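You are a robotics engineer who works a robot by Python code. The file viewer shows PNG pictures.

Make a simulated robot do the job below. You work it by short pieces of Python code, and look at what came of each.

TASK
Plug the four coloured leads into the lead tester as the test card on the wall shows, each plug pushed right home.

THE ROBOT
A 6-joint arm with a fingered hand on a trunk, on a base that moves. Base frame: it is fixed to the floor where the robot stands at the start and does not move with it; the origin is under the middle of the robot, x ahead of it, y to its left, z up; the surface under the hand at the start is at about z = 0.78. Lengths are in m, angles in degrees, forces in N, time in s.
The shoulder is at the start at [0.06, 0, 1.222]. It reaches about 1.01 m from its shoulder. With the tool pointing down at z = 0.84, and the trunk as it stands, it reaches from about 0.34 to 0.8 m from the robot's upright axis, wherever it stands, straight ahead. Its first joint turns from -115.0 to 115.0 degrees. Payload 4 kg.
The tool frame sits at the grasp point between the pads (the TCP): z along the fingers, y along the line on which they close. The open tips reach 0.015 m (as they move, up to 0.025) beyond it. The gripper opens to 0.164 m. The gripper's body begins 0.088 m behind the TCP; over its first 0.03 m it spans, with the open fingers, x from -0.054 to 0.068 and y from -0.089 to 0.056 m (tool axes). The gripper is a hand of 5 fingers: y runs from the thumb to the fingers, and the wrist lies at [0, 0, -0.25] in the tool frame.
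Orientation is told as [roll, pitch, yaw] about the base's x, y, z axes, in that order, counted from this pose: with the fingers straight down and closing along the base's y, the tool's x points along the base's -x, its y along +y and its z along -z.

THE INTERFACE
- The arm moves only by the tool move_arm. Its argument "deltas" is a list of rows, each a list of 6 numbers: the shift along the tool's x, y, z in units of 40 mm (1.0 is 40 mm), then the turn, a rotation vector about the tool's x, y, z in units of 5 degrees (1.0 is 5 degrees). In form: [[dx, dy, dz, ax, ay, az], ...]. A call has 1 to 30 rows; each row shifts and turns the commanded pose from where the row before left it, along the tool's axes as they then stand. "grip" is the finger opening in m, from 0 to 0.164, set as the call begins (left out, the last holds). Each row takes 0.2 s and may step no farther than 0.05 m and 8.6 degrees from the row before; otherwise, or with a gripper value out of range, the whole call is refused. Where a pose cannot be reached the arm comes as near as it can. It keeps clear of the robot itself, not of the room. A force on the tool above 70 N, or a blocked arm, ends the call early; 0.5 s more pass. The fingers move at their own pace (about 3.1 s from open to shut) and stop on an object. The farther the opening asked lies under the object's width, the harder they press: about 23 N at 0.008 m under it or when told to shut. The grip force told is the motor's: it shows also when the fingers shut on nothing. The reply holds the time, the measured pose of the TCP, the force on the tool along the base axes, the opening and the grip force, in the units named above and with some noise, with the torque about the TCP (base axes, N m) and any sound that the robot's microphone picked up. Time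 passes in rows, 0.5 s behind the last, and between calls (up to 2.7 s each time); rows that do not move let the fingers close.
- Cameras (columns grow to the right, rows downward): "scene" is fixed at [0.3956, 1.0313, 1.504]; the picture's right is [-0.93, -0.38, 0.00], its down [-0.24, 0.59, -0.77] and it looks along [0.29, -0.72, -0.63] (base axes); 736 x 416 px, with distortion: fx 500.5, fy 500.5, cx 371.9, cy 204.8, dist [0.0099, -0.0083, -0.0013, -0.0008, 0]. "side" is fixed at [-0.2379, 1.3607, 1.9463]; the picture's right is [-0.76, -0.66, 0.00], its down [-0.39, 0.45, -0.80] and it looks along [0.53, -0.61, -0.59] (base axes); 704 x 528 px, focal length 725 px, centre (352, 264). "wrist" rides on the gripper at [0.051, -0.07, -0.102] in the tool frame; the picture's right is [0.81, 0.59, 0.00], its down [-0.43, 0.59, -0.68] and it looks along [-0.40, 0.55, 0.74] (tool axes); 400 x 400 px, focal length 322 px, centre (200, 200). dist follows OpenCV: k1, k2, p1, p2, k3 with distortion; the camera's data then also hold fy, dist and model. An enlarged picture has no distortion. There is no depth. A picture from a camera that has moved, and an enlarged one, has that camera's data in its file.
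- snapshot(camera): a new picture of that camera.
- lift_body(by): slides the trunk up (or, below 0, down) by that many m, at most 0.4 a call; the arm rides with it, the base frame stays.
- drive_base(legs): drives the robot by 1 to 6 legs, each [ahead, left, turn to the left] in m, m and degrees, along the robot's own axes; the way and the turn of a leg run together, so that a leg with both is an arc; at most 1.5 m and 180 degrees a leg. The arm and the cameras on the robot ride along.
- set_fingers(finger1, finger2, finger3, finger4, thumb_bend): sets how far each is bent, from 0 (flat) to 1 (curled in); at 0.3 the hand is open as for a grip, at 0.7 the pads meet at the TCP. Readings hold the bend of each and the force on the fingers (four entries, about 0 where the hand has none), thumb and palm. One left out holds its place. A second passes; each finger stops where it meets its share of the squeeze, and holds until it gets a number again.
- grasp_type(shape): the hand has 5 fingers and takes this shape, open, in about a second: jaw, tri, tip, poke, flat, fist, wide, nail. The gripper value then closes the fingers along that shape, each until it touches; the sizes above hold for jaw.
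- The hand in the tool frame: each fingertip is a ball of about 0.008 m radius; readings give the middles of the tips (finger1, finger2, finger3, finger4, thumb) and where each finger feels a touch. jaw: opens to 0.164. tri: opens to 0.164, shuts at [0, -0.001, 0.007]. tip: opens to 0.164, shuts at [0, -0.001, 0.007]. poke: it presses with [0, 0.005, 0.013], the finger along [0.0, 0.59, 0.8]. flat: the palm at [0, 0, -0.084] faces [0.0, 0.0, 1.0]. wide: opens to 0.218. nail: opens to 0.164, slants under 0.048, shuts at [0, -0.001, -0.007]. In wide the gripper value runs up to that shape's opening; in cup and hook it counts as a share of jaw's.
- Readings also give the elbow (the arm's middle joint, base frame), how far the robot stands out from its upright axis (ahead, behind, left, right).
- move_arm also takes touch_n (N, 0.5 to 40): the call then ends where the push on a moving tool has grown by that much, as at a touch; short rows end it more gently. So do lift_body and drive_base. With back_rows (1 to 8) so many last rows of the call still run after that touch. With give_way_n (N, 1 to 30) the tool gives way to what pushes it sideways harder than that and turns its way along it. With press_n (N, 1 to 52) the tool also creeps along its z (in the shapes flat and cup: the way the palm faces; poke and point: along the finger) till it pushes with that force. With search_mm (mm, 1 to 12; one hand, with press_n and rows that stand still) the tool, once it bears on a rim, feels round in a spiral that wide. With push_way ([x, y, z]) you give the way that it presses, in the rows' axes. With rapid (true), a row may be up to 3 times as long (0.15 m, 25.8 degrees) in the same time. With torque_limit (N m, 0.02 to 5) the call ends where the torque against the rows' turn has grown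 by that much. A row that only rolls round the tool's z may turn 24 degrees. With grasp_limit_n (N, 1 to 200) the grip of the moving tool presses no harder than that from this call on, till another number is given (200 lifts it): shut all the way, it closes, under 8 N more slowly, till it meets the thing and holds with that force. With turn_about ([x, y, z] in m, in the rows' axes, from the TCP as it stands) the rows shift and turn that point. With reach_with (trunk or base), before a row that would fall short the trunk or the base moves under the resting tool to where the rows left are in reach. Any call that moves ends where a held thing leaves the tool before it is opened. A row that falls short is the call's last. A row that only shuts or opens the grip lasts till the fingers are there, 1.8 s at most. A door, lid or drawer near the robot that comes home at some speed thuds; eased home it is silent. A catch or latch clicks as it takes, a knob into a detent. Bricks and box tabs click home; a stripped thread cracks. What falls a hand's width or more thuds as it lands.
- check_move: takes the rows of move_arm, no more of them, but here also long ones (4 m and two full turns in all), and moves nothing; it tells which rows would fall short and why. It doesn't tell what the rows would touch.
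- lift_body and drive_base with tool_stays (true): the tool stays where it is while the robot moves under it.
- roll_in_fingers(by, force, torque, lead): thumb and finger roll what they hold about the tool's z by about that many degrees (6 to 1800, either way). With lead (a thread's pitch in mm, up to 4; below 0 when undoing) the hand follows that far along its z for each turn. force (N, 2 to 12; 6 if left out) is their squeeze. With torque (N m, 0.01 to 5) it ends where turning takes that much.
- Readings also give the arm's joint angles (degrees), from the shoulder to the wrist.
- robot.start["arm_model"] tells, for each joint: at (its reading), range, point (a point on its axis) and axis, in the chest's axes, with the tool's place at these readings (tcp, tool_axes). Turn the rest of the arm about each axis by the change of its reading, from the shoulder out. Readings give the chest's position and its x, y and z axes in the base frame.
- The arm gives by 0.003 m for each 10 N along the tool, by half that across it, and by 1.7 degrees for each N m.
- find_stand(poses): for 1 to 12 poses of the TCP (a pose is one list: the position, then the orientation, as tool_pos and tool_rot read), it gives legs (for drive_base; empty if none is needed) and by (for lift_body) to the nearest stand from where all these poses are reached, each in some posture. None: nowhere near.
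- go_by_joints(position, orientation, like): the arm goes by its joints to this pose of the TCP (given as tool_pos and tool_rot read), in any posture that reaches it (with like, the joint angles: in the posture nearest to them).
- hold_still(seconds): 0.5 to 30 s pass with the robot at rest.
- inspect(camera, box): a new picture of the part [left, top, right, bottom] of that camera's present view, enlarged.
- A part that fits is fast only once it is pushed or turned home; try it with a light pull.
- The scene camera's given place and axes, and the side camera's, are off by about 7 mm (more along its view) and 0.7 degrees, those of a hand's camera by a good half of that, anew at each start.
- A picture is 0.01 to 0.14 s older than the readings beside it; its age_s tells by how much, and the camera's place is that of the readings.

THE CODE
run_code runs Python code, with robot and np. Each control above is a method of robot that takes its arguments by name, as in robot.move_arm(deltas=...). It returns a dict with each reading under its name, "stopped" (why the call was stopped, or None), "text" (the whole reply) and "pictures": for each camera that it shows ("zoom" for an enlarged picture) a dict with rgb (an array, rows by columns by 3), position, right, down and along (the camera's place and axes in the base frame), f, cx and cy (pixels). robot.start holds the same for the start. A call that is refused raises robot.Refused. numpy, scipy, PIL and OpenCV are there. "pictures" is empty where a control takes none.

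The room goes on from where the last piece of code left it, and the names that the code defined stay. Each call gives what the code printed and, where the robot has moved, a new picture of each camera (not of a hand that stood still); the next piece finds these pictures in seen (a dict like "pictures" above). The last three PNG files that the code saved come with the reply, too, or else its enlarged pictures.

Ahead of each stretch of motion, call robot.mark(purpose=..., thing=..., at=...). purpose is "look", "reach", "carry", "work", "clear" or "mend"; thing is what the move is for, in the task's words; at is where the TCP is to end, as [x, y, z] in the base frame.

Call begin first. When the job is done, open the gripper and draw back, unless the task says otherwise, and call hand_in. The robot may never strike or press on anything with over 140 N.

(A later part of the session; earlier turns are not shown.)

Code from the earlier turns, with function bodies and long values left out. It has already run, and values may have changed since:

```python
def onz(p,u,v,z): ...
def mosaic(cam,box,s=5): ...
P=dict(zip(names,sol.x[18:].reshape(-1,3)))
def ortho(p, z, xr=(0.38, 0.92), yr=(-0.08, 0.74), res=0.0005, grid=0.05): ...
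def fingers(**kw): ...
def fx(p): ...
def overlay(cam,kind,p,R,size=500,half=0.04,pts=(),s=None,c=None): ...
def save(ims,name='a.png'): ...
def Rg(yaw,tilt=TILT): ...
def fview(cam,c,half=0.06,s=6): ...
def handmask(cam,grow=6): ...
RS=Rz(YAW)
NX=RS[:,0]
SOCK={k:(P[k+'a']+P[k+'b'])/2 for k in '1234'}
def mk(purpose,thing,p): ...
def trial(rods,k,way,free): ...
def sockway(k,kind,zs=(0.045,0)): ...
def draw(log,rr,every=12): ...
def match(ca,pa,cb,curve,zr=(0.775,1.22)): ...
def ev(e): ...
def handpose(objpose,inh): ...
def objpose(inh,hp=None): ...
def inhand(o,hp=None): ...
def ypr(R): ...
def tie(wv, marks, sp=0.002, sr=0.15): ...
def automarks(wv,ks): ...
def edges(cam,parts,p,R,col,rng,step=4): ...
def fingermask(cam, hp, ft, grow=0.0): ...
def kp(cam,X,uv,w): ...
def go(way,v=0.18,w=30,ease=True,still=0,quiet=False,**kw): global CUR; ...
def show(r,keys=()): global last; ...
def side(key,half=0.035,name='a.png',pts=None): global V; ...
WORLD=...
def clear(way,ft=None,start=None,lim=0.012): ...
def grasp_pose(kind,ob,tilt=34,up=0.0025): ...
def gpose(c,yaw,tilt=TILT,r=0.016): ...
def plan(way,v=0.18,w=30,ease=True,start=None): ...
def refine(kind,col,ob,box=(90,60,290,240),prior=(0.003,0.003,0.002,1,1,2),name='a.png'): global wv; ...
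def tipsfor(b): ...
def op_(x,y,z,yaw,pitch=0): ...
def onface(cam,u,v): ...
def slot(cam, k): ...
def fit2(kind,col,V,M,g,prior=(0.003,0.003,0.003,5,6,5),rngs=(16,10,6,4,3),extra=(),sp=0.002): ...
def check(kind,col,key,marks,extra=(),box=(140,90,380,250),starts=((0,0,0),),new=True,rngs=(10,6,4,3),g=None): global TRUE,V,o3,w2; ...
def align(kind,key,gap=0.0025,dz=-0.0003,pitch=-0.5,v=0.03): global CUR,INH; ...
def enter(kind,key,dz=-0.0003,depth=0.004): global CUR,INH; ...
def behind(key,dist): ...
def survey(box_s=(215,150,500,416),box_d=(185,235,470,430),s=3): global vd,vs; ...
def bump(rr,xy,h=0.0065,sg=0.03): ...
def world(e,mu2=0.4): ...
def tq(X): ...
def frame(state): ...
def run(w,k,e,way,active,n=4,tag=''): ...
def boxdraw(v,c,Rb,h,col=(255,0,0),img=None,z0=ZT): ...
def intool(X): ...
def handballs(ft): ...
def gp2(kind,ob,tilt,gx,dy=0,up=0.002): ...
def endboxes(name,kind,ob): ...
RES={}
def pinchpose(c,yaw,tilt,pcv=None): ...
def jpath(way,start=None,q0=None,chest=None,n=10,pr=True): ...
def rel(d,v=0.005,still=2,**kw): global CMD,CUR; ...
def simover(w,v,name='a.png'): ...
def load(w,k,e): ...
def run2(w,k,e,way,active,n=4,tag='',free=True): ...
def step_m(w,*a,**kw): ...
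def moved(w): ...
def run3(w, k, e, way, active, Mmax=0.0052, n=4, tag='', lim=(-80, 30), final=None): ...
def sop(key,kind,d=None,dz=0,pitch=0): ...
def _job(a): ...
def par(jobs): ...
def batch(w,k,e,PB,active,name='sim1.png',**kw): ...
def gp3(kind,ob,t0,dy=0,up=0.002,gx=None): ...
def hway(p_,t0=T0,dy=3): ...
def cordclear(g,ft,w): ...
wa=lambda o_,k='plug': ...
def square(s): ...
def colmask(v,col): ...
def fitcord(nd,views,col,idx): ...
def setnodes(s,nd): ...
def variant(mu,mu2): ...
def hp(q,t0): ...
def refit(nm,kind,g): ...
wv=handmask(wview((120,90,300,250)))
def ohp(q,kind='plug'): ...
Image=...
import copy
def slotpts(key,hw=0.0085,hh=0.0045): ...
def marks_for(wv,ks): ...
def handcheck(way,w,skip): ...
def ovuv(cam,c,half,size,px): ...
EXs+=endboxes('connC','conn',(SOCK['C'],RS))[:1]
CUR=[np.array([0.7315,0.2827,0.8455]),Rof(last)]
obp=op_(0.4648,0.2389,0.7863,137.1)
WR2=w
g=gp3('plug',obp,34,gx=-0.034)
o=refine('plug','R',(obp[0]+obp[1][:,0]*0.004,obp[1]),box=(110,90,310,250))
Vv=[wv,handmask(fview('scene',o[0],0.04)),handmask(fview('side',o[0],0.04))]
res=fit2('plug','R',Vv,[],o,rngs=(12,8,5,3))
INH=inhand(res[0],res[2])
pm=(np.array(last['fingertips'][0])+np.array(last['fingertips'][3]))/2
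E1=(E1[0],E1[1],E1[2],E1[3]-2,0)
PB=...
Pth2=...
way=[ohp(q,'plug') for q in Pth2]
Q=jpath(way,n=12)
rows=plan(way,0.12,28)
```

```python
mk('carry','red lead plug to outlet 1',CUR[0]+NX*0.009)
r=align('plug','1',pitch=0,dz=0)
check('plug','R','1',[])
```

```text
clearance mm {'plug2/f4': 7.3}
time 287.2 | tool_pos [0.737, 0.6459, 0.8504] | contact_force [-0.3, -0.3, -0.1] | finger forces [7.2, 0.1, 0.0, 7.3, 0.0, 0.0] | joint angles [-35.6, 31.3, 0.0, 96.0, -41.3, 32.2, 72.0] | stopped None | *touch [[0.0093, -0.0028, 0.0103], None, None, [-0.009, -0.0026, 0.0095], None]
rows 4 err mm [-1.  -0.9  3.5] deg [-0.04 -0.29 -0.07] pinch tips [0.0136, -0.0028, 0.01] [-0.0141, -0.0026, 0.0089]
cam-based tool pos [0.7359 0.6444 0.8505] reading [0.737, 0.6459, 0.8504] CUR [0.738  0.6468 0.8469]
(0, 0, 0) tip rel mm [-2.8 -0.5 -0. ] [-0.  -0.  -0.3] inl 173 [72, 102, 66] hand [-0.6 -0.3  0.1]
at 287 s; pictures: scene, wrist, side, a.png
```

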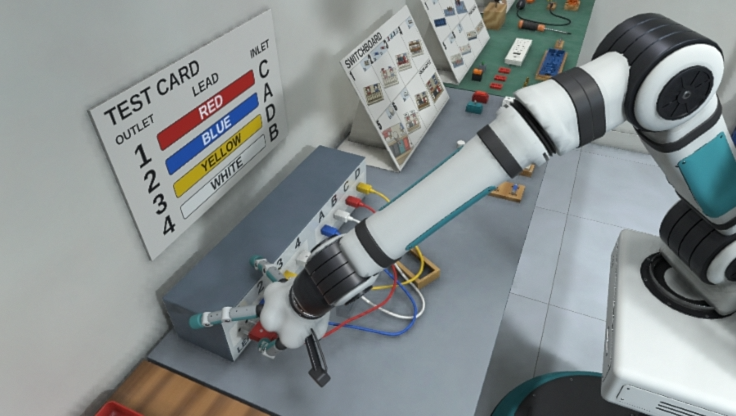

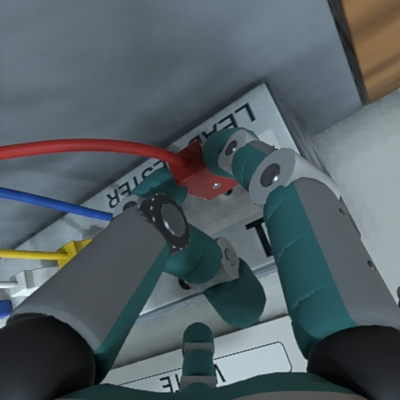

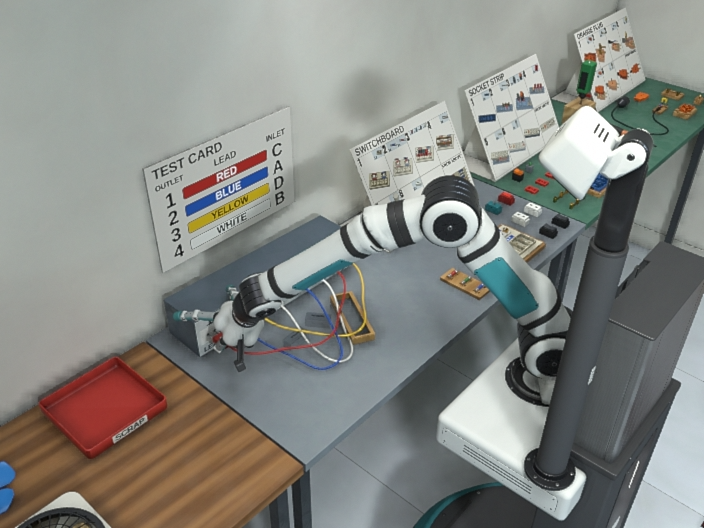

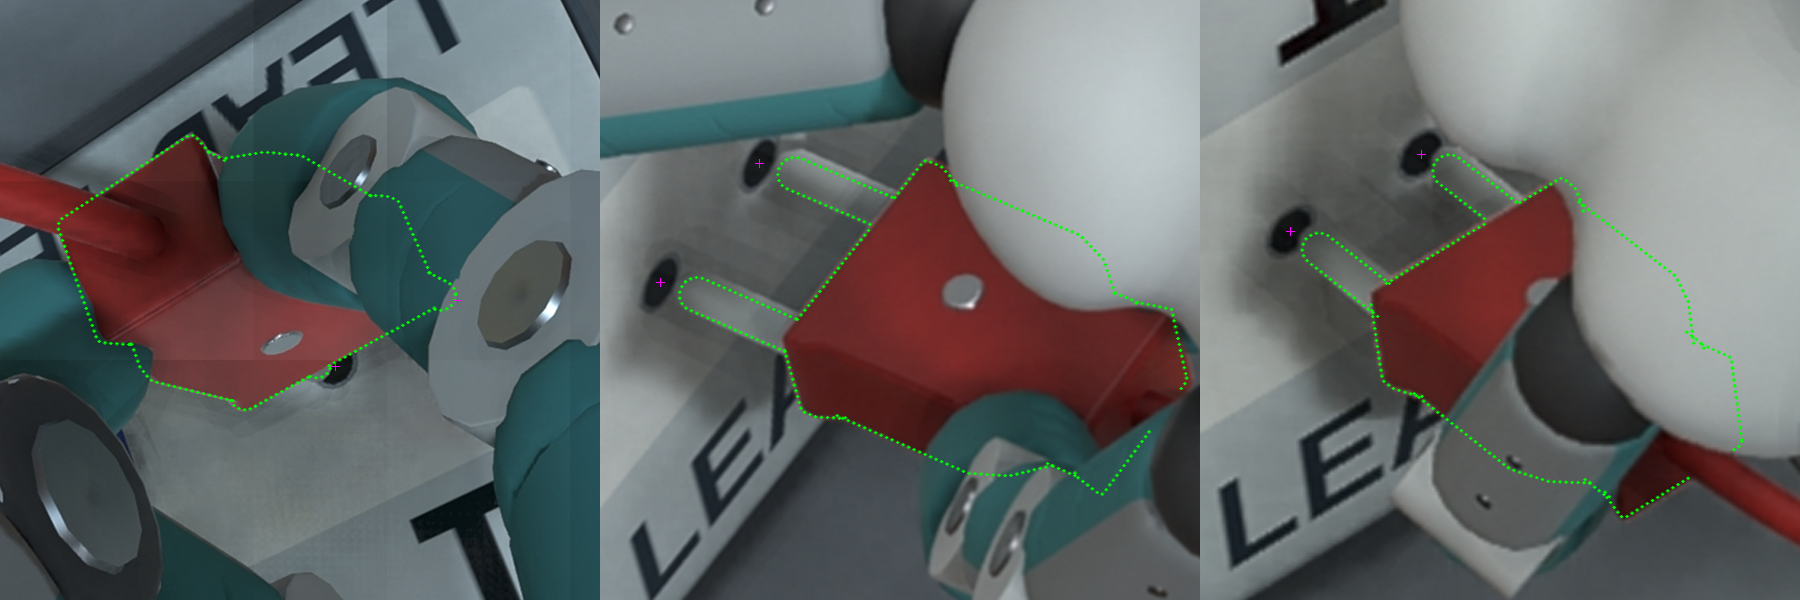

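```python
vd=fx(mosaic('side',[250,255,400,385],6)); vs=fx(mosaic('scene',[320,215,470,345],6))
Image.fromarray(vd['rgb']).save('a.png'); Image.fromarray(vs['rgb']).save('b.png')
```

```text
at 287 s; pictures: a.png, b.png
```

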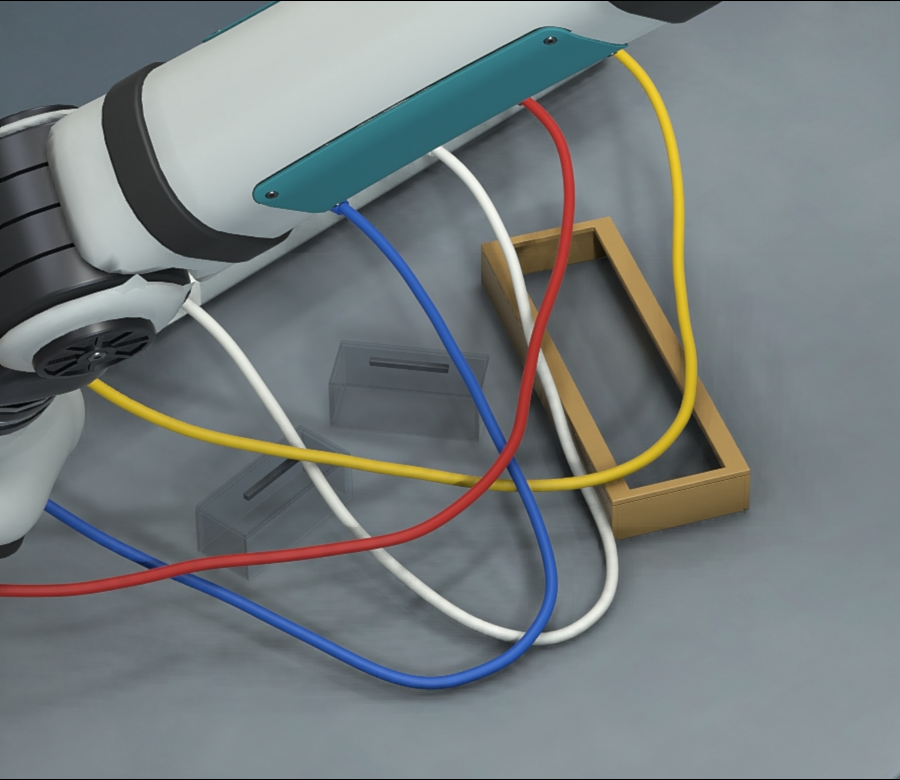

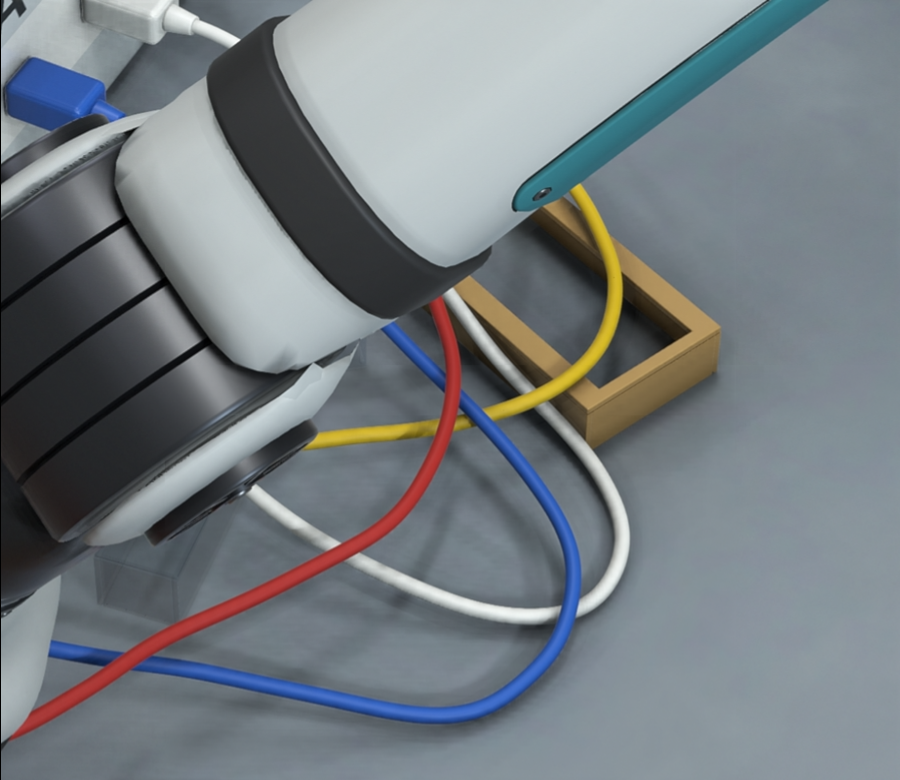

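```python
mk('work','push red plug into outlet 1',CUR[0]+NX*0.022)
r=enter('plug','1',dz=0,depth=0.004)
side('1',half=0.04)
```

```text
time 288.6 | tool_pos [0.7445, 0.6455, 0.8497] | contact_force [-0.9, -0.4, -0.5] | finger forces [7.2, 0.0, 0.0, 7.3, 0.0, 0.1] | joint angles [-35.2, 32.2, 0.0, 94.8, -40.6, 32.4, 71.0] | stopped None | *touch [[0.009, -0.0038, 0.0095], None, None, [-0.0084, -0.0029, 0.0095], None]
rows 4 err mm [ 0.3 -1.1  2.6] deg [-0.04 -0.28 -0.07] pinch tips [0.0136, -0.0028, 0.01] [-0.0141, -0.0026, 0.0089]
cam-based tool pos [0.7433 0.6458 0.8502] reading [0.7445, 0.6455, 0.8497] CUR [0.7442 0.6466 0.8471]
at 289 s; pictures: scene, wrist, side, a.png, b.png
```

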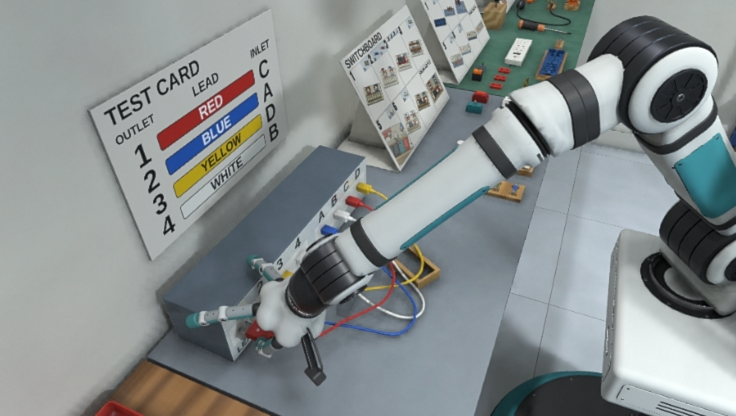

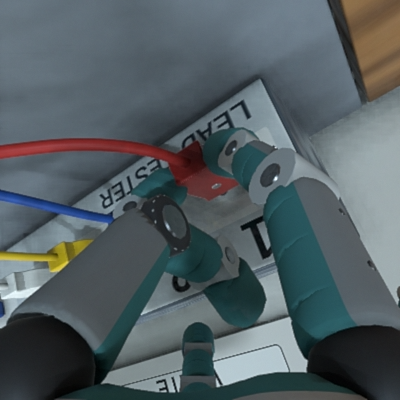

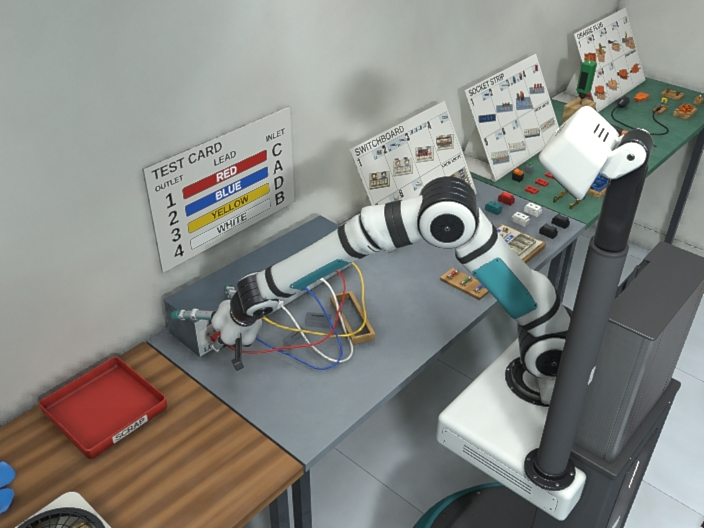

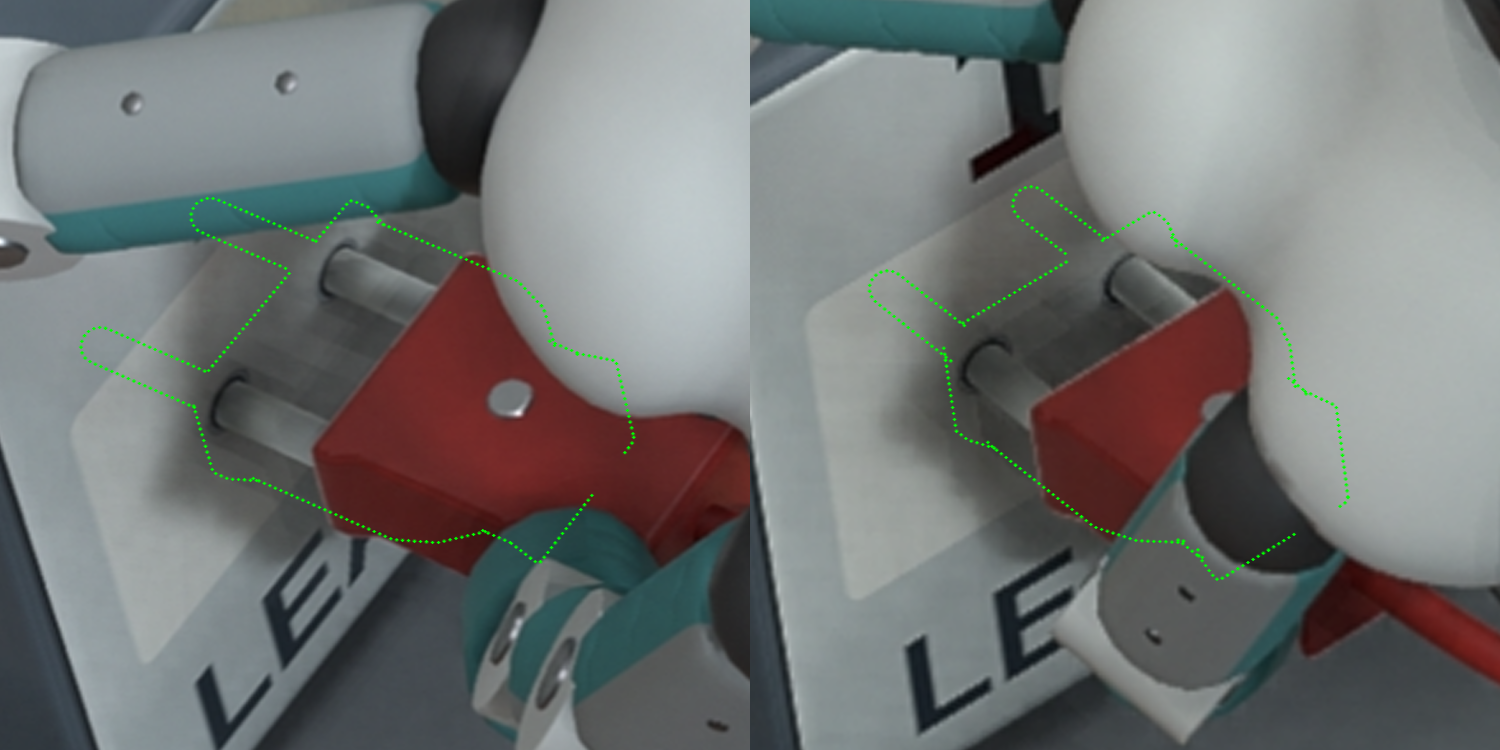

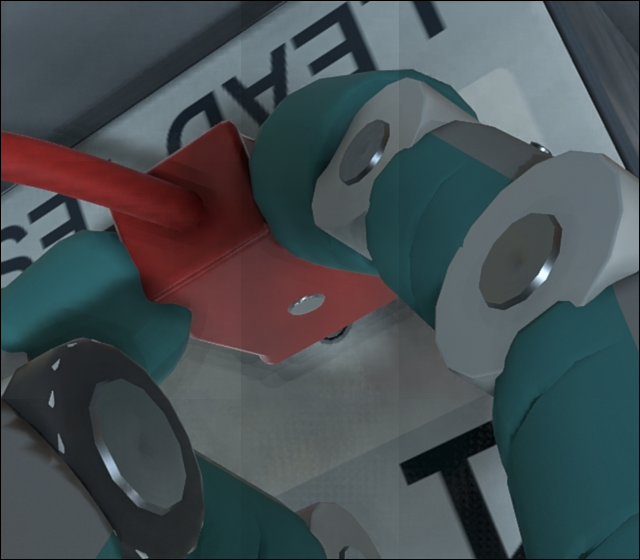

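```python
p0=CUR[0].copy(); R_=CUR[1]
way=[(p0+RS@np.array([0.006,0,0.0002]),R_),(p0+RS@np.array([0.0275,0,0.0032]),R_)]
r=go(way,v=0.014,ease=False,quiet=True,still=2,touch_n=24)
CMD=[way[-1][0].copy(),R_]; CUR=[CMD[0].copy(),R_]
print([l for l in r['text'].split('\n') if 'heard' in l], np.round(RS.T@np.array(r.get('mean force',r['contact_force'])),1))
side('1',half=0.04)
```

```text
time 291.2 | tool_pos [0.7662, 0.6462, 0.8551] | contact_force [-17.7, -0.4, 3.6] | finger forces [11.7, 0.0, 0.1, 12.3, 0.0, 0.0] | joint angles [-33.7, 34.8, 0.0, 89.7, -36.6, 34.0, 65.4] | stopped None | *mean force [-16.79, 0.6, 3.11] | *touch [[0.0093, -0.0077, 0.0108], None, None, [-0.0099, -0.0073, 0.0112], None] | *heard snap
rows 12 err mm [-5.5  1.1  4.8] deg [-0.18  0.44 -0.07] pinch tips [0.014, -0.0096, 0.0099] [-0.0149, -0.0094, 0.0097]
['heard: snap'] [-16.8  -0.3   3.1]
cam-based tool pos [0.7659 0.6439 0.8543] reading [0.7662, 0.6462, 0.8551] CUR [0.7717 0.6451 0.8503]
at 291 s; pictures: scene, wrist, side, a.png, b.png
```

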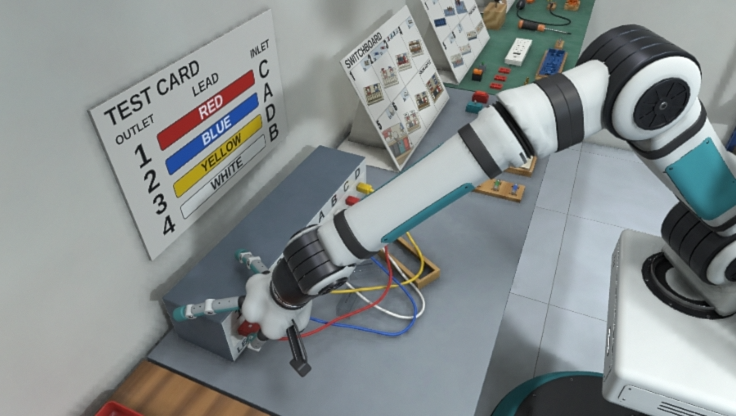

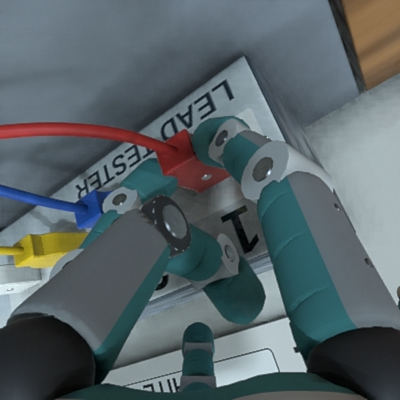

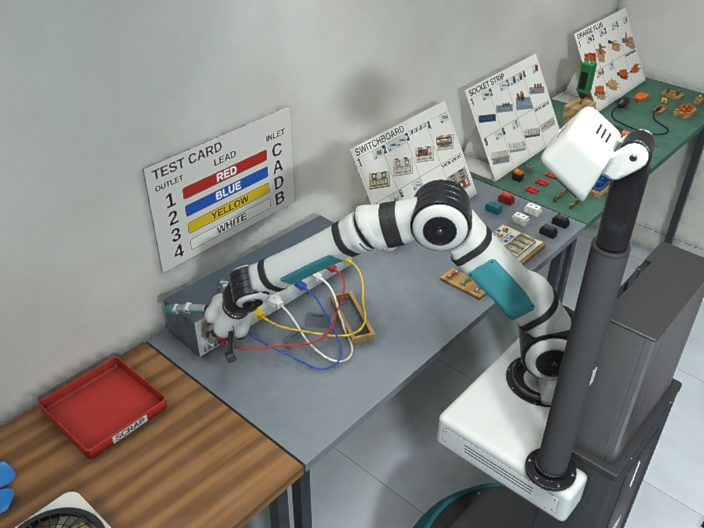

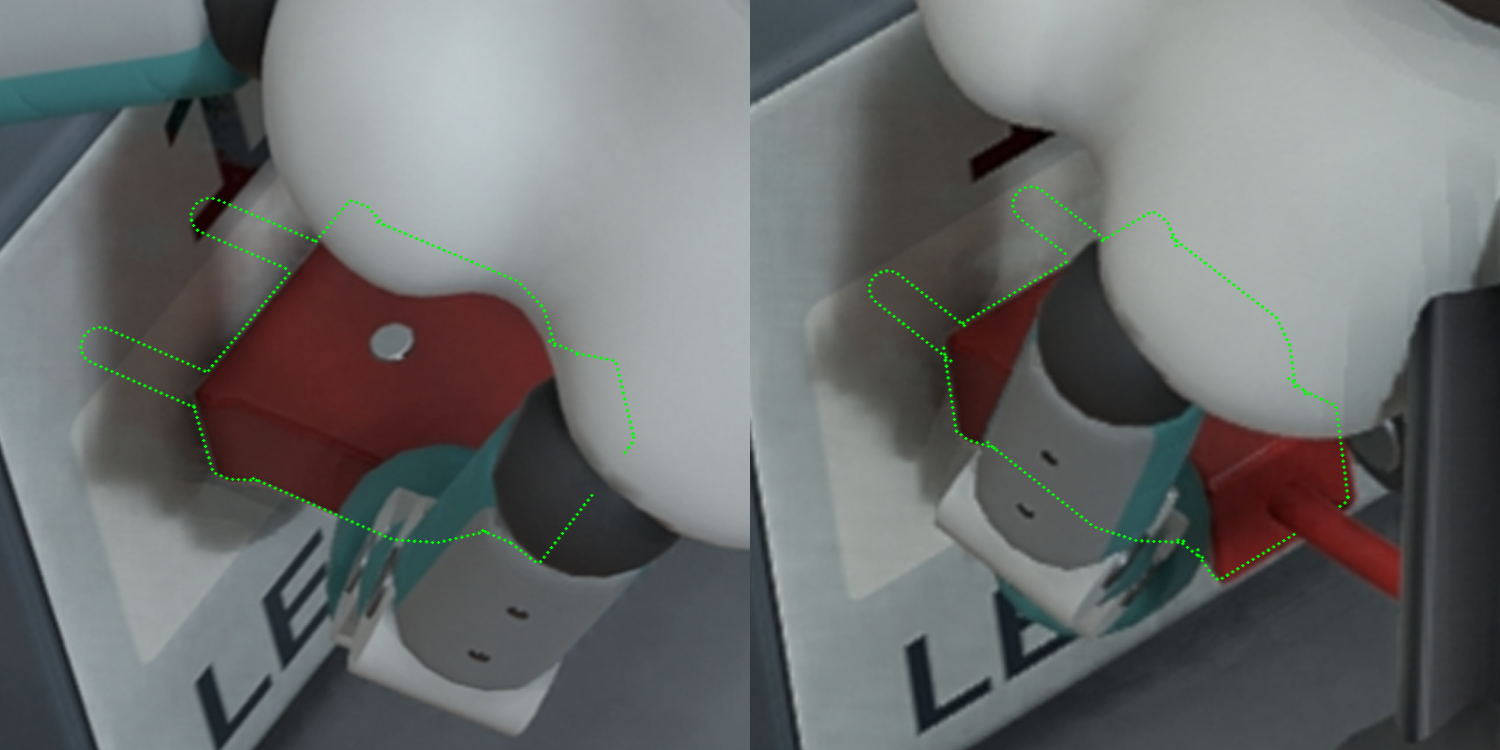

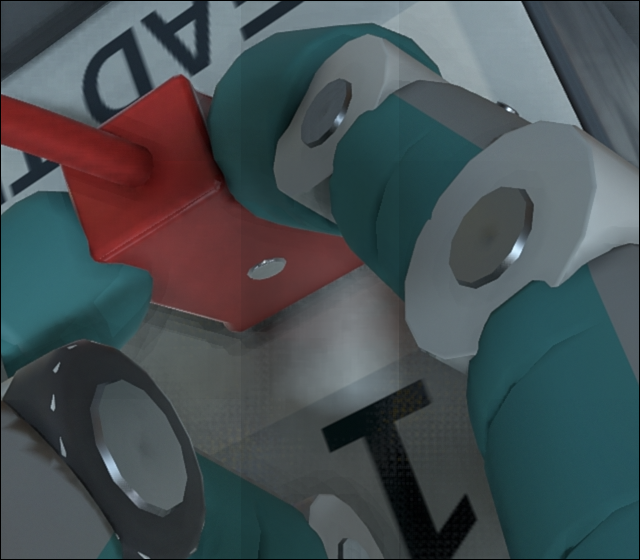

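```python
r=rel([-0.0142,0,-0.0022],v=0.02,still=2)
mk('clear','red lead plug',CUR[0])
r=fingers(finger1=0.616,finger4=0.616)
side('1',half=0.04)
EXs+=endboxes('plug1','plug',(SOCK['1'],RS))[:2]; EXTRA=list(EXs)
vd=fx(mosaic('side',[270,250,420,380],6)); Image.fromarray(vd['rgb']).save('c.png')
print({k:np.round(P[k],4) for k in ['f1','f2','f3','f4','caps']})
```

```text
time 292.8 | tool_pos [0.7578, 0.6451, 0.8495] | contact_force [2.4, -0.2, -0.8] | finger forces [6.9, 0.1, 0.0, 6.8, 0.1, 0.1] | joint angles [-34.4, 33.7, 0.0, 92.2, -39.1, 32.8, 68.6] | stopped None | *mean force [1.03, 0.19, -0.91] | *touch [[0.0084, -0.0024, 0.0099], None, None, [-0.01, -0.0017, 0.0087], None]
rows 6 err mm [ 0.3 -0.8  1.4] deg [-0.14 -0.17  0.13] pinch tips [0.0145, -0.0037, 0.0099] [-0.0156, -0.0017, 0.0086]
[] F socket axes [ 1.   0.2 -0.9]
time 294.0 | tool_pos [0.7571, 0.6465, 0.85] | contact_force [0.3, -0.5, -0.4] | opening 0.05 | gripper_force 0.1 | bend [0.6, 0.02, 0.04, 0.61, 1.0] | finger forces [0.0, 0.0, 0.0, 0.0, 0.1, 0.0] | fingertips [[0.0267, -0.0088, 0.0079], [0.0693, 0.0952, -0.0112], [-0.0683, 0.0952, -0.0102], [-0.0255, -0.0076, 0.0076], [0.0008, 0.0283, -0.0389]] | stopped None | *mean force [0.53, 0.11, 0.03]
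cam-based tool pos [0.7567 0.6463 0.851 ] reading [0.7571, 0.6465, 0.85] CUR [0.7575 0.6459 0.8481]
{'f1': array([0.6858, 0.3125, 0.7987]), 'f2': array([0.5198, 0.3141, 0.7989]), 'f3': array([0.5203, 0.3707, 0.7989]), 'f4': array([0.6863, 0.3694, 0.7987]), 'caps': array([0.6148, 0.012 , 0.7926])}
at 294 s; pictures: scene, wrist, side, a.png, b.png, c.png
```

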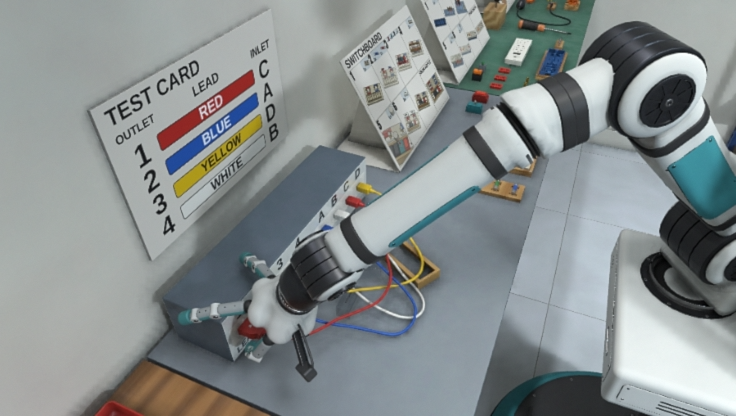

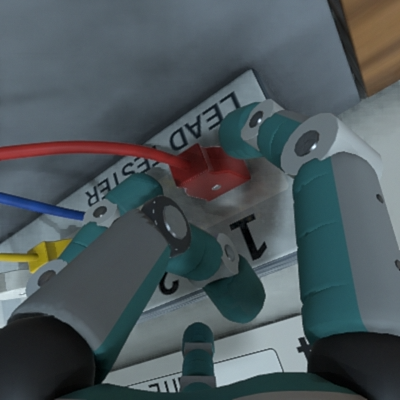

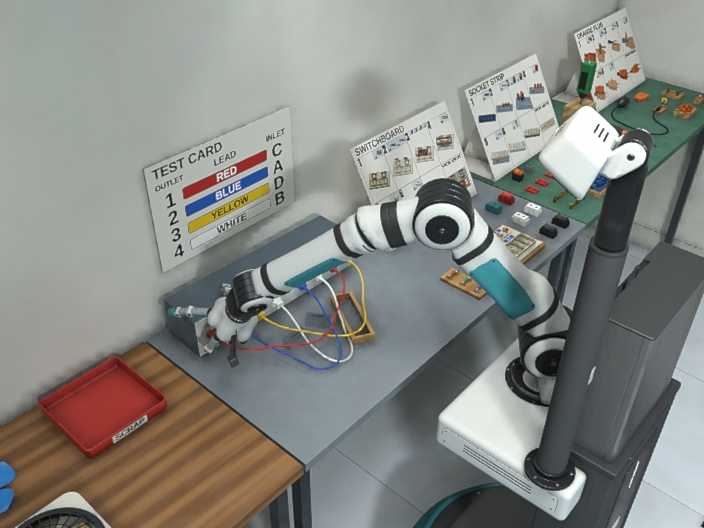

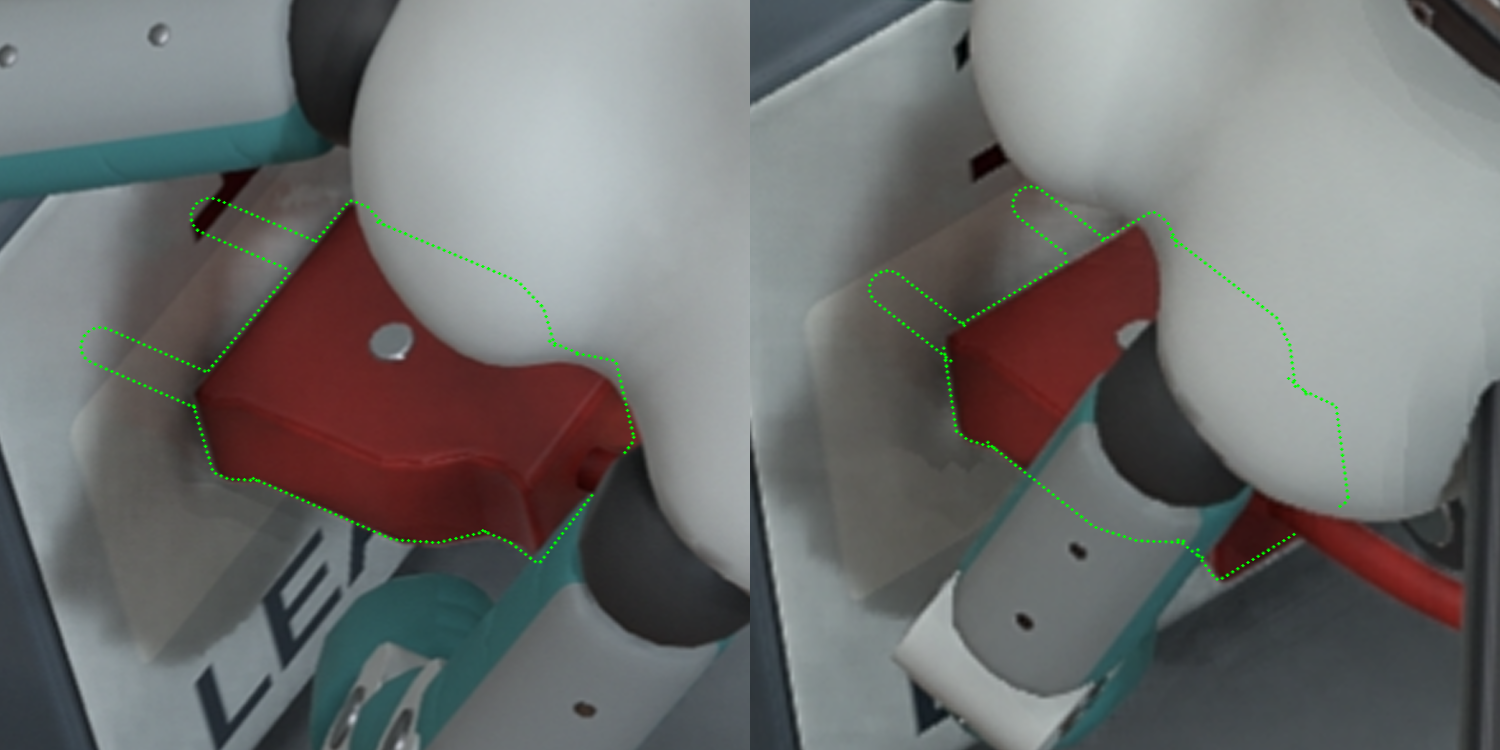

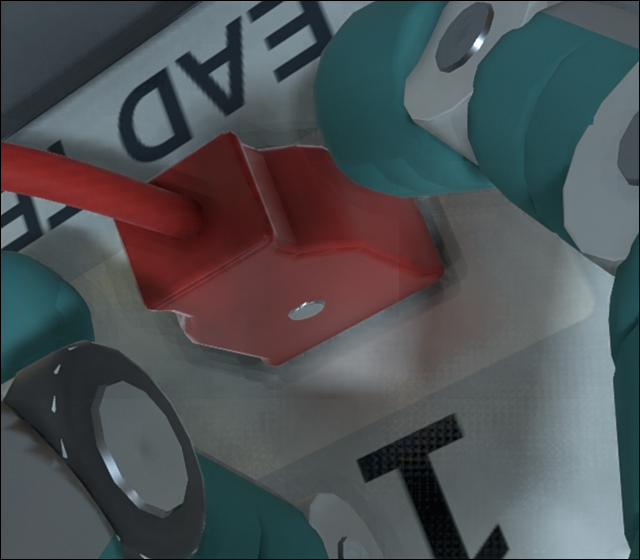

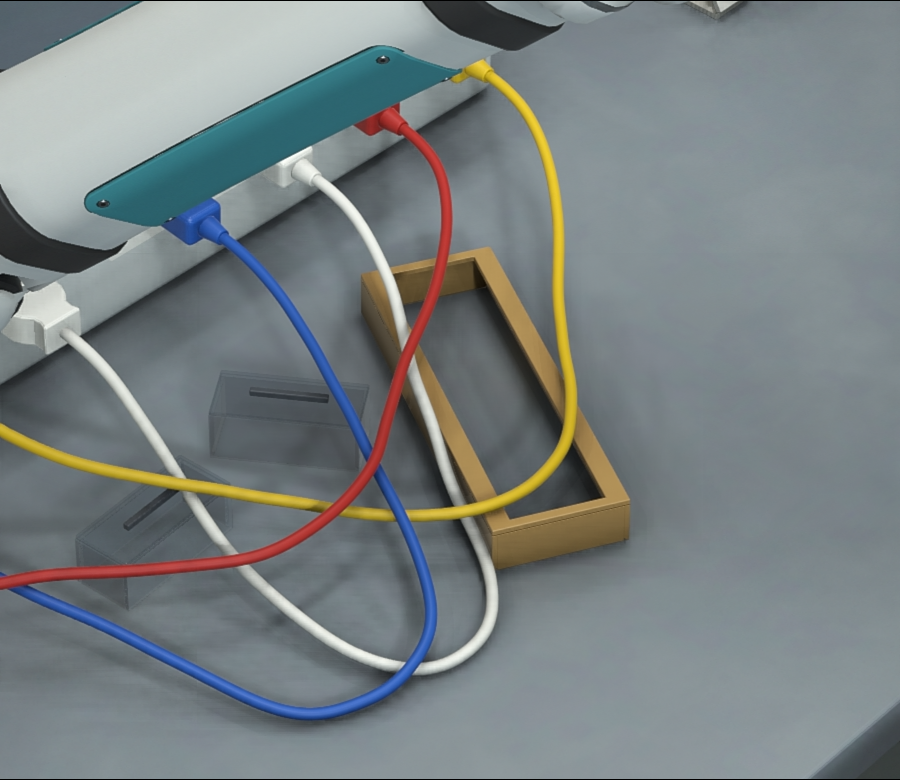

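```python
cs={'f1':(489,247),'f2':(630,502),'f3':(493,534),'f4':(361,274)}
Fn={k:onz(vd,*uv,0.7988) for k,uv in cs.items()}
for k in cs: print(k,np.round(Fn[k],4),np.round((Fn[k]-P[k])*1000,1))
cen=np.mean(list(Fn.values()),0); d=(Fn['f1']-Fn['f2']+Fn['f4']-Fn['f3'])
print('centre',cen,'shift',np.round((cen-np.mean([P[k] for k in cs],0))*1000,1),'yaw',np.degrees(np.arctan2(d[1],d[0])))
# covers
for nm,uv in {'cov2':[(220,371),(369,385)],'cov1':[(77,540),(181,456)]}.items():
    a,b=[onz(vd,*u,0.8007) for u in uv]; print(nm,np.round(a,4),np.round(b,4),np.degrees(np.arctan2(*(b-a)[1::-1])))
print([(n,np.round(c,3),ypr(R)) for n,c,R,h in WORLD[:4]])
v0=robot.start['pictures']['side']
Image.fromarray(v0['rgb'][215:380,270:500]).resize((230*5,165*5),Image.LANCZOS).save('a.png')
p=robot.snapshot(camera='side')['pictures']['side']
Image.fromarray(p['rgb'][215:380,270:500]).resize((230*5,165*5),Image.LANCZOS).save('b.png')
vs=fview('scene',np.array([0.62,-0.05,0.786]),0.1); Image.fromarray(vs['rgb']).save('c.png')
```

```text
f1 [0.6837 0.2877 0.7988] [ -2.2 -24.8   0.1]
f2 [0.5389 0.3704 0.7988] [19.1 56.3 -0.1]
f3 [0.5669 0.4196 0.7988] [46.5 48.9 -0.1]
f4 [0.7117 0.3365 0.7988] [ 25.5 -32.9   0.1]
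centre [0.6253 0.3536 0.7988] shift [22.2 11.9  0. ] yaw -29.786319941858945
cov2 [0.7111 0.4215 0.8007] [0.6604 0.388  0.8007] -146.5517815428
cov1 [0.683  0.5299 0.8007] [0.687  0.4687 0.8007] -86.34365250629557
[('tester', array([0.84 , 0.431, 0.784]), array([-3.1,  0. ,  0. ])), ('frame', array([0.603, 0.342, 0.749]), array([179.5,   0. ,   0. ])), ('cov1', array([0.668, 0.499, 0.751]), array([-174.1,    0. ,    0. ])), ('cov2', array([0.677, 0.415, 0.751]), array([-145.3,    0. ,    0. ]))]
at 294 s; pictures: a.png, b.png, c.png
```

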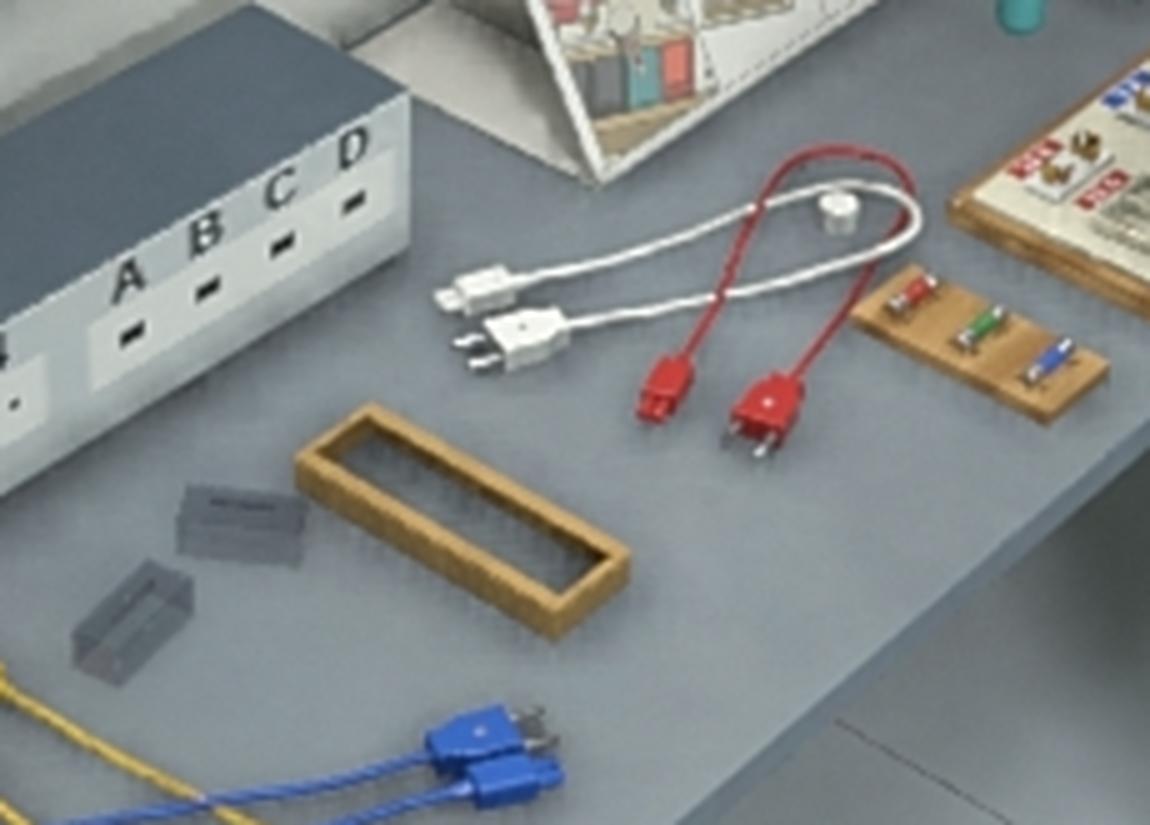

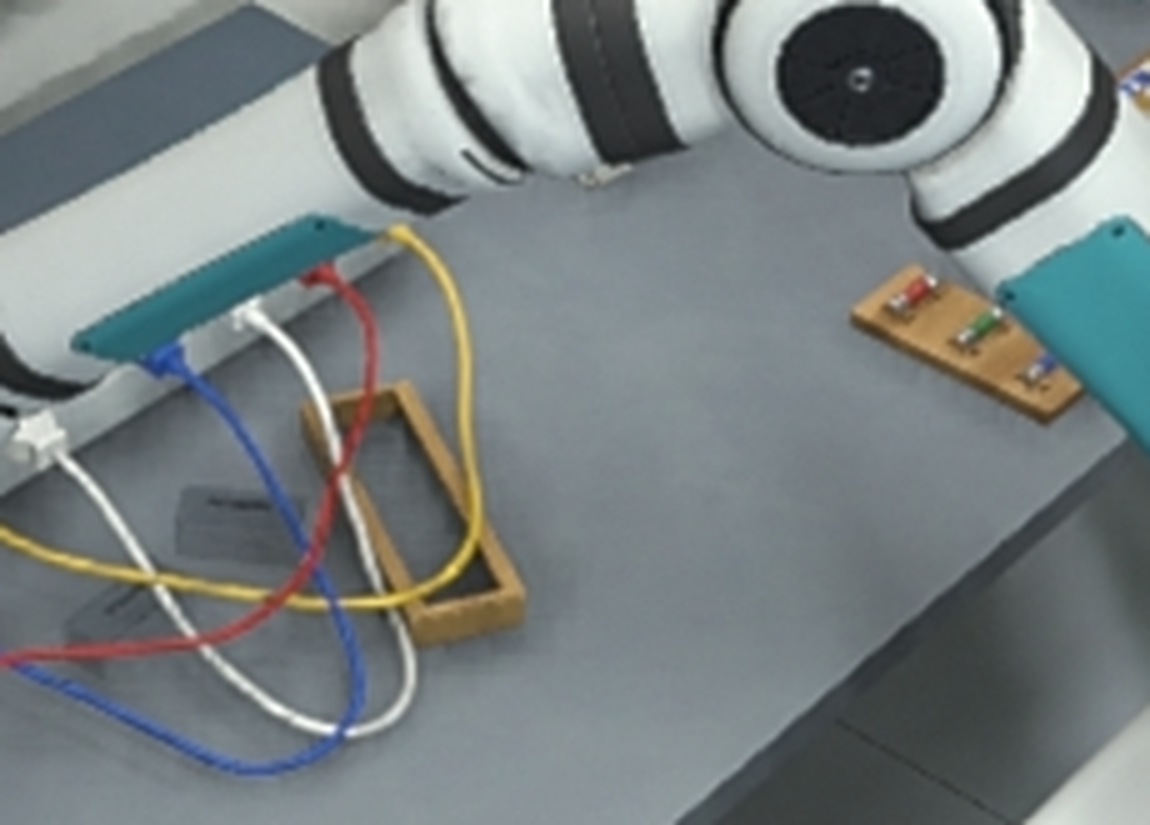

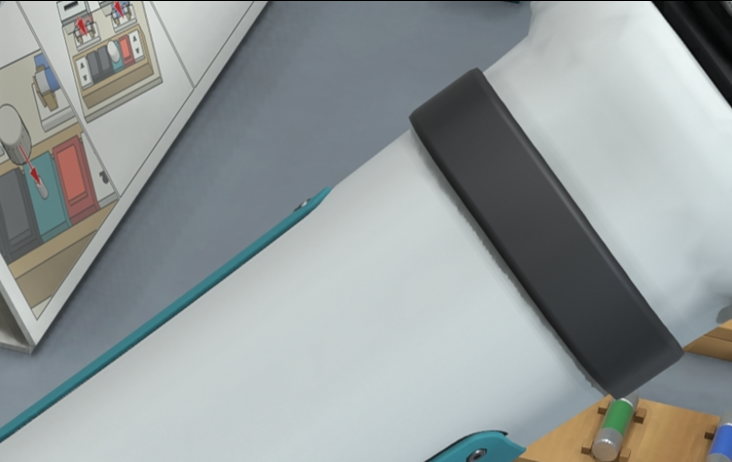

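```python
vd=fx(mosaic('side',[250,250,400,385],6)); vs=fx(mosaic('scene',[320,215,470,345],6))
wF=copy.deepcopy(RES['a'])
ND={}
for k in 'YWB':
    nd=wF.r[k].nodes().copy()
    if k=='W': nd[:,1]+=0.02*np.exp(-((np.arange(len(nd))-13)/5.)**2)
    if k=='B': nd[:,1]+=0.0
    try:
        ND[k]=fitcord(nd,[vs,vd],k,list(range(5,21)))
    except Exception as e: print(k,e)
for k in ND: setnodes(wF.r[k],ND[k]); print(k,np.round(ND[k][8:19],3).tolist())
simover(wF,vd,'a.png'); simover(wF,vs,'b.png')
Image.fromarray(ortho(vd,0.7988,xr=(0.50,0.73),yr=(0.26,0.52),res=0.0003)).save('c.png')
```

```text
W bad operand type for unary ~: 'NoneType'
Y [[0.623, 0.458, 0.807], [0.606, 0.445, 0.804], [0.589, 0.432, 0.802], [0.576, 0.415, 0.802], [0.57, 0.394, 0.803], [0.575, 0.373, 0.804], [0.586, 0.354, 0.805], [0.597, 0.336, 0.801], [0.61, 0.321, 0.793], [0.624, 0.309, 0.782], [0.638, 0.293, 0.782]]
B [[0.612, 0.547, 0.796], [0.592, 0.54, 0.79], [0.573, 0.531, 0.785], [0.557, 0.517, 0.782], [0.55, 0.497, 0.784], [0.554, 0.476, 0.789], [0.567, 0.459, 0.796], [0.583, 0.446, 0.802], [0.602, 0.436, 0.806], [0.621, 0.426, 0.804], [0.639, 0.414, 0.802]]
at 294 s; pictures: a.png, b.png, c.png
```

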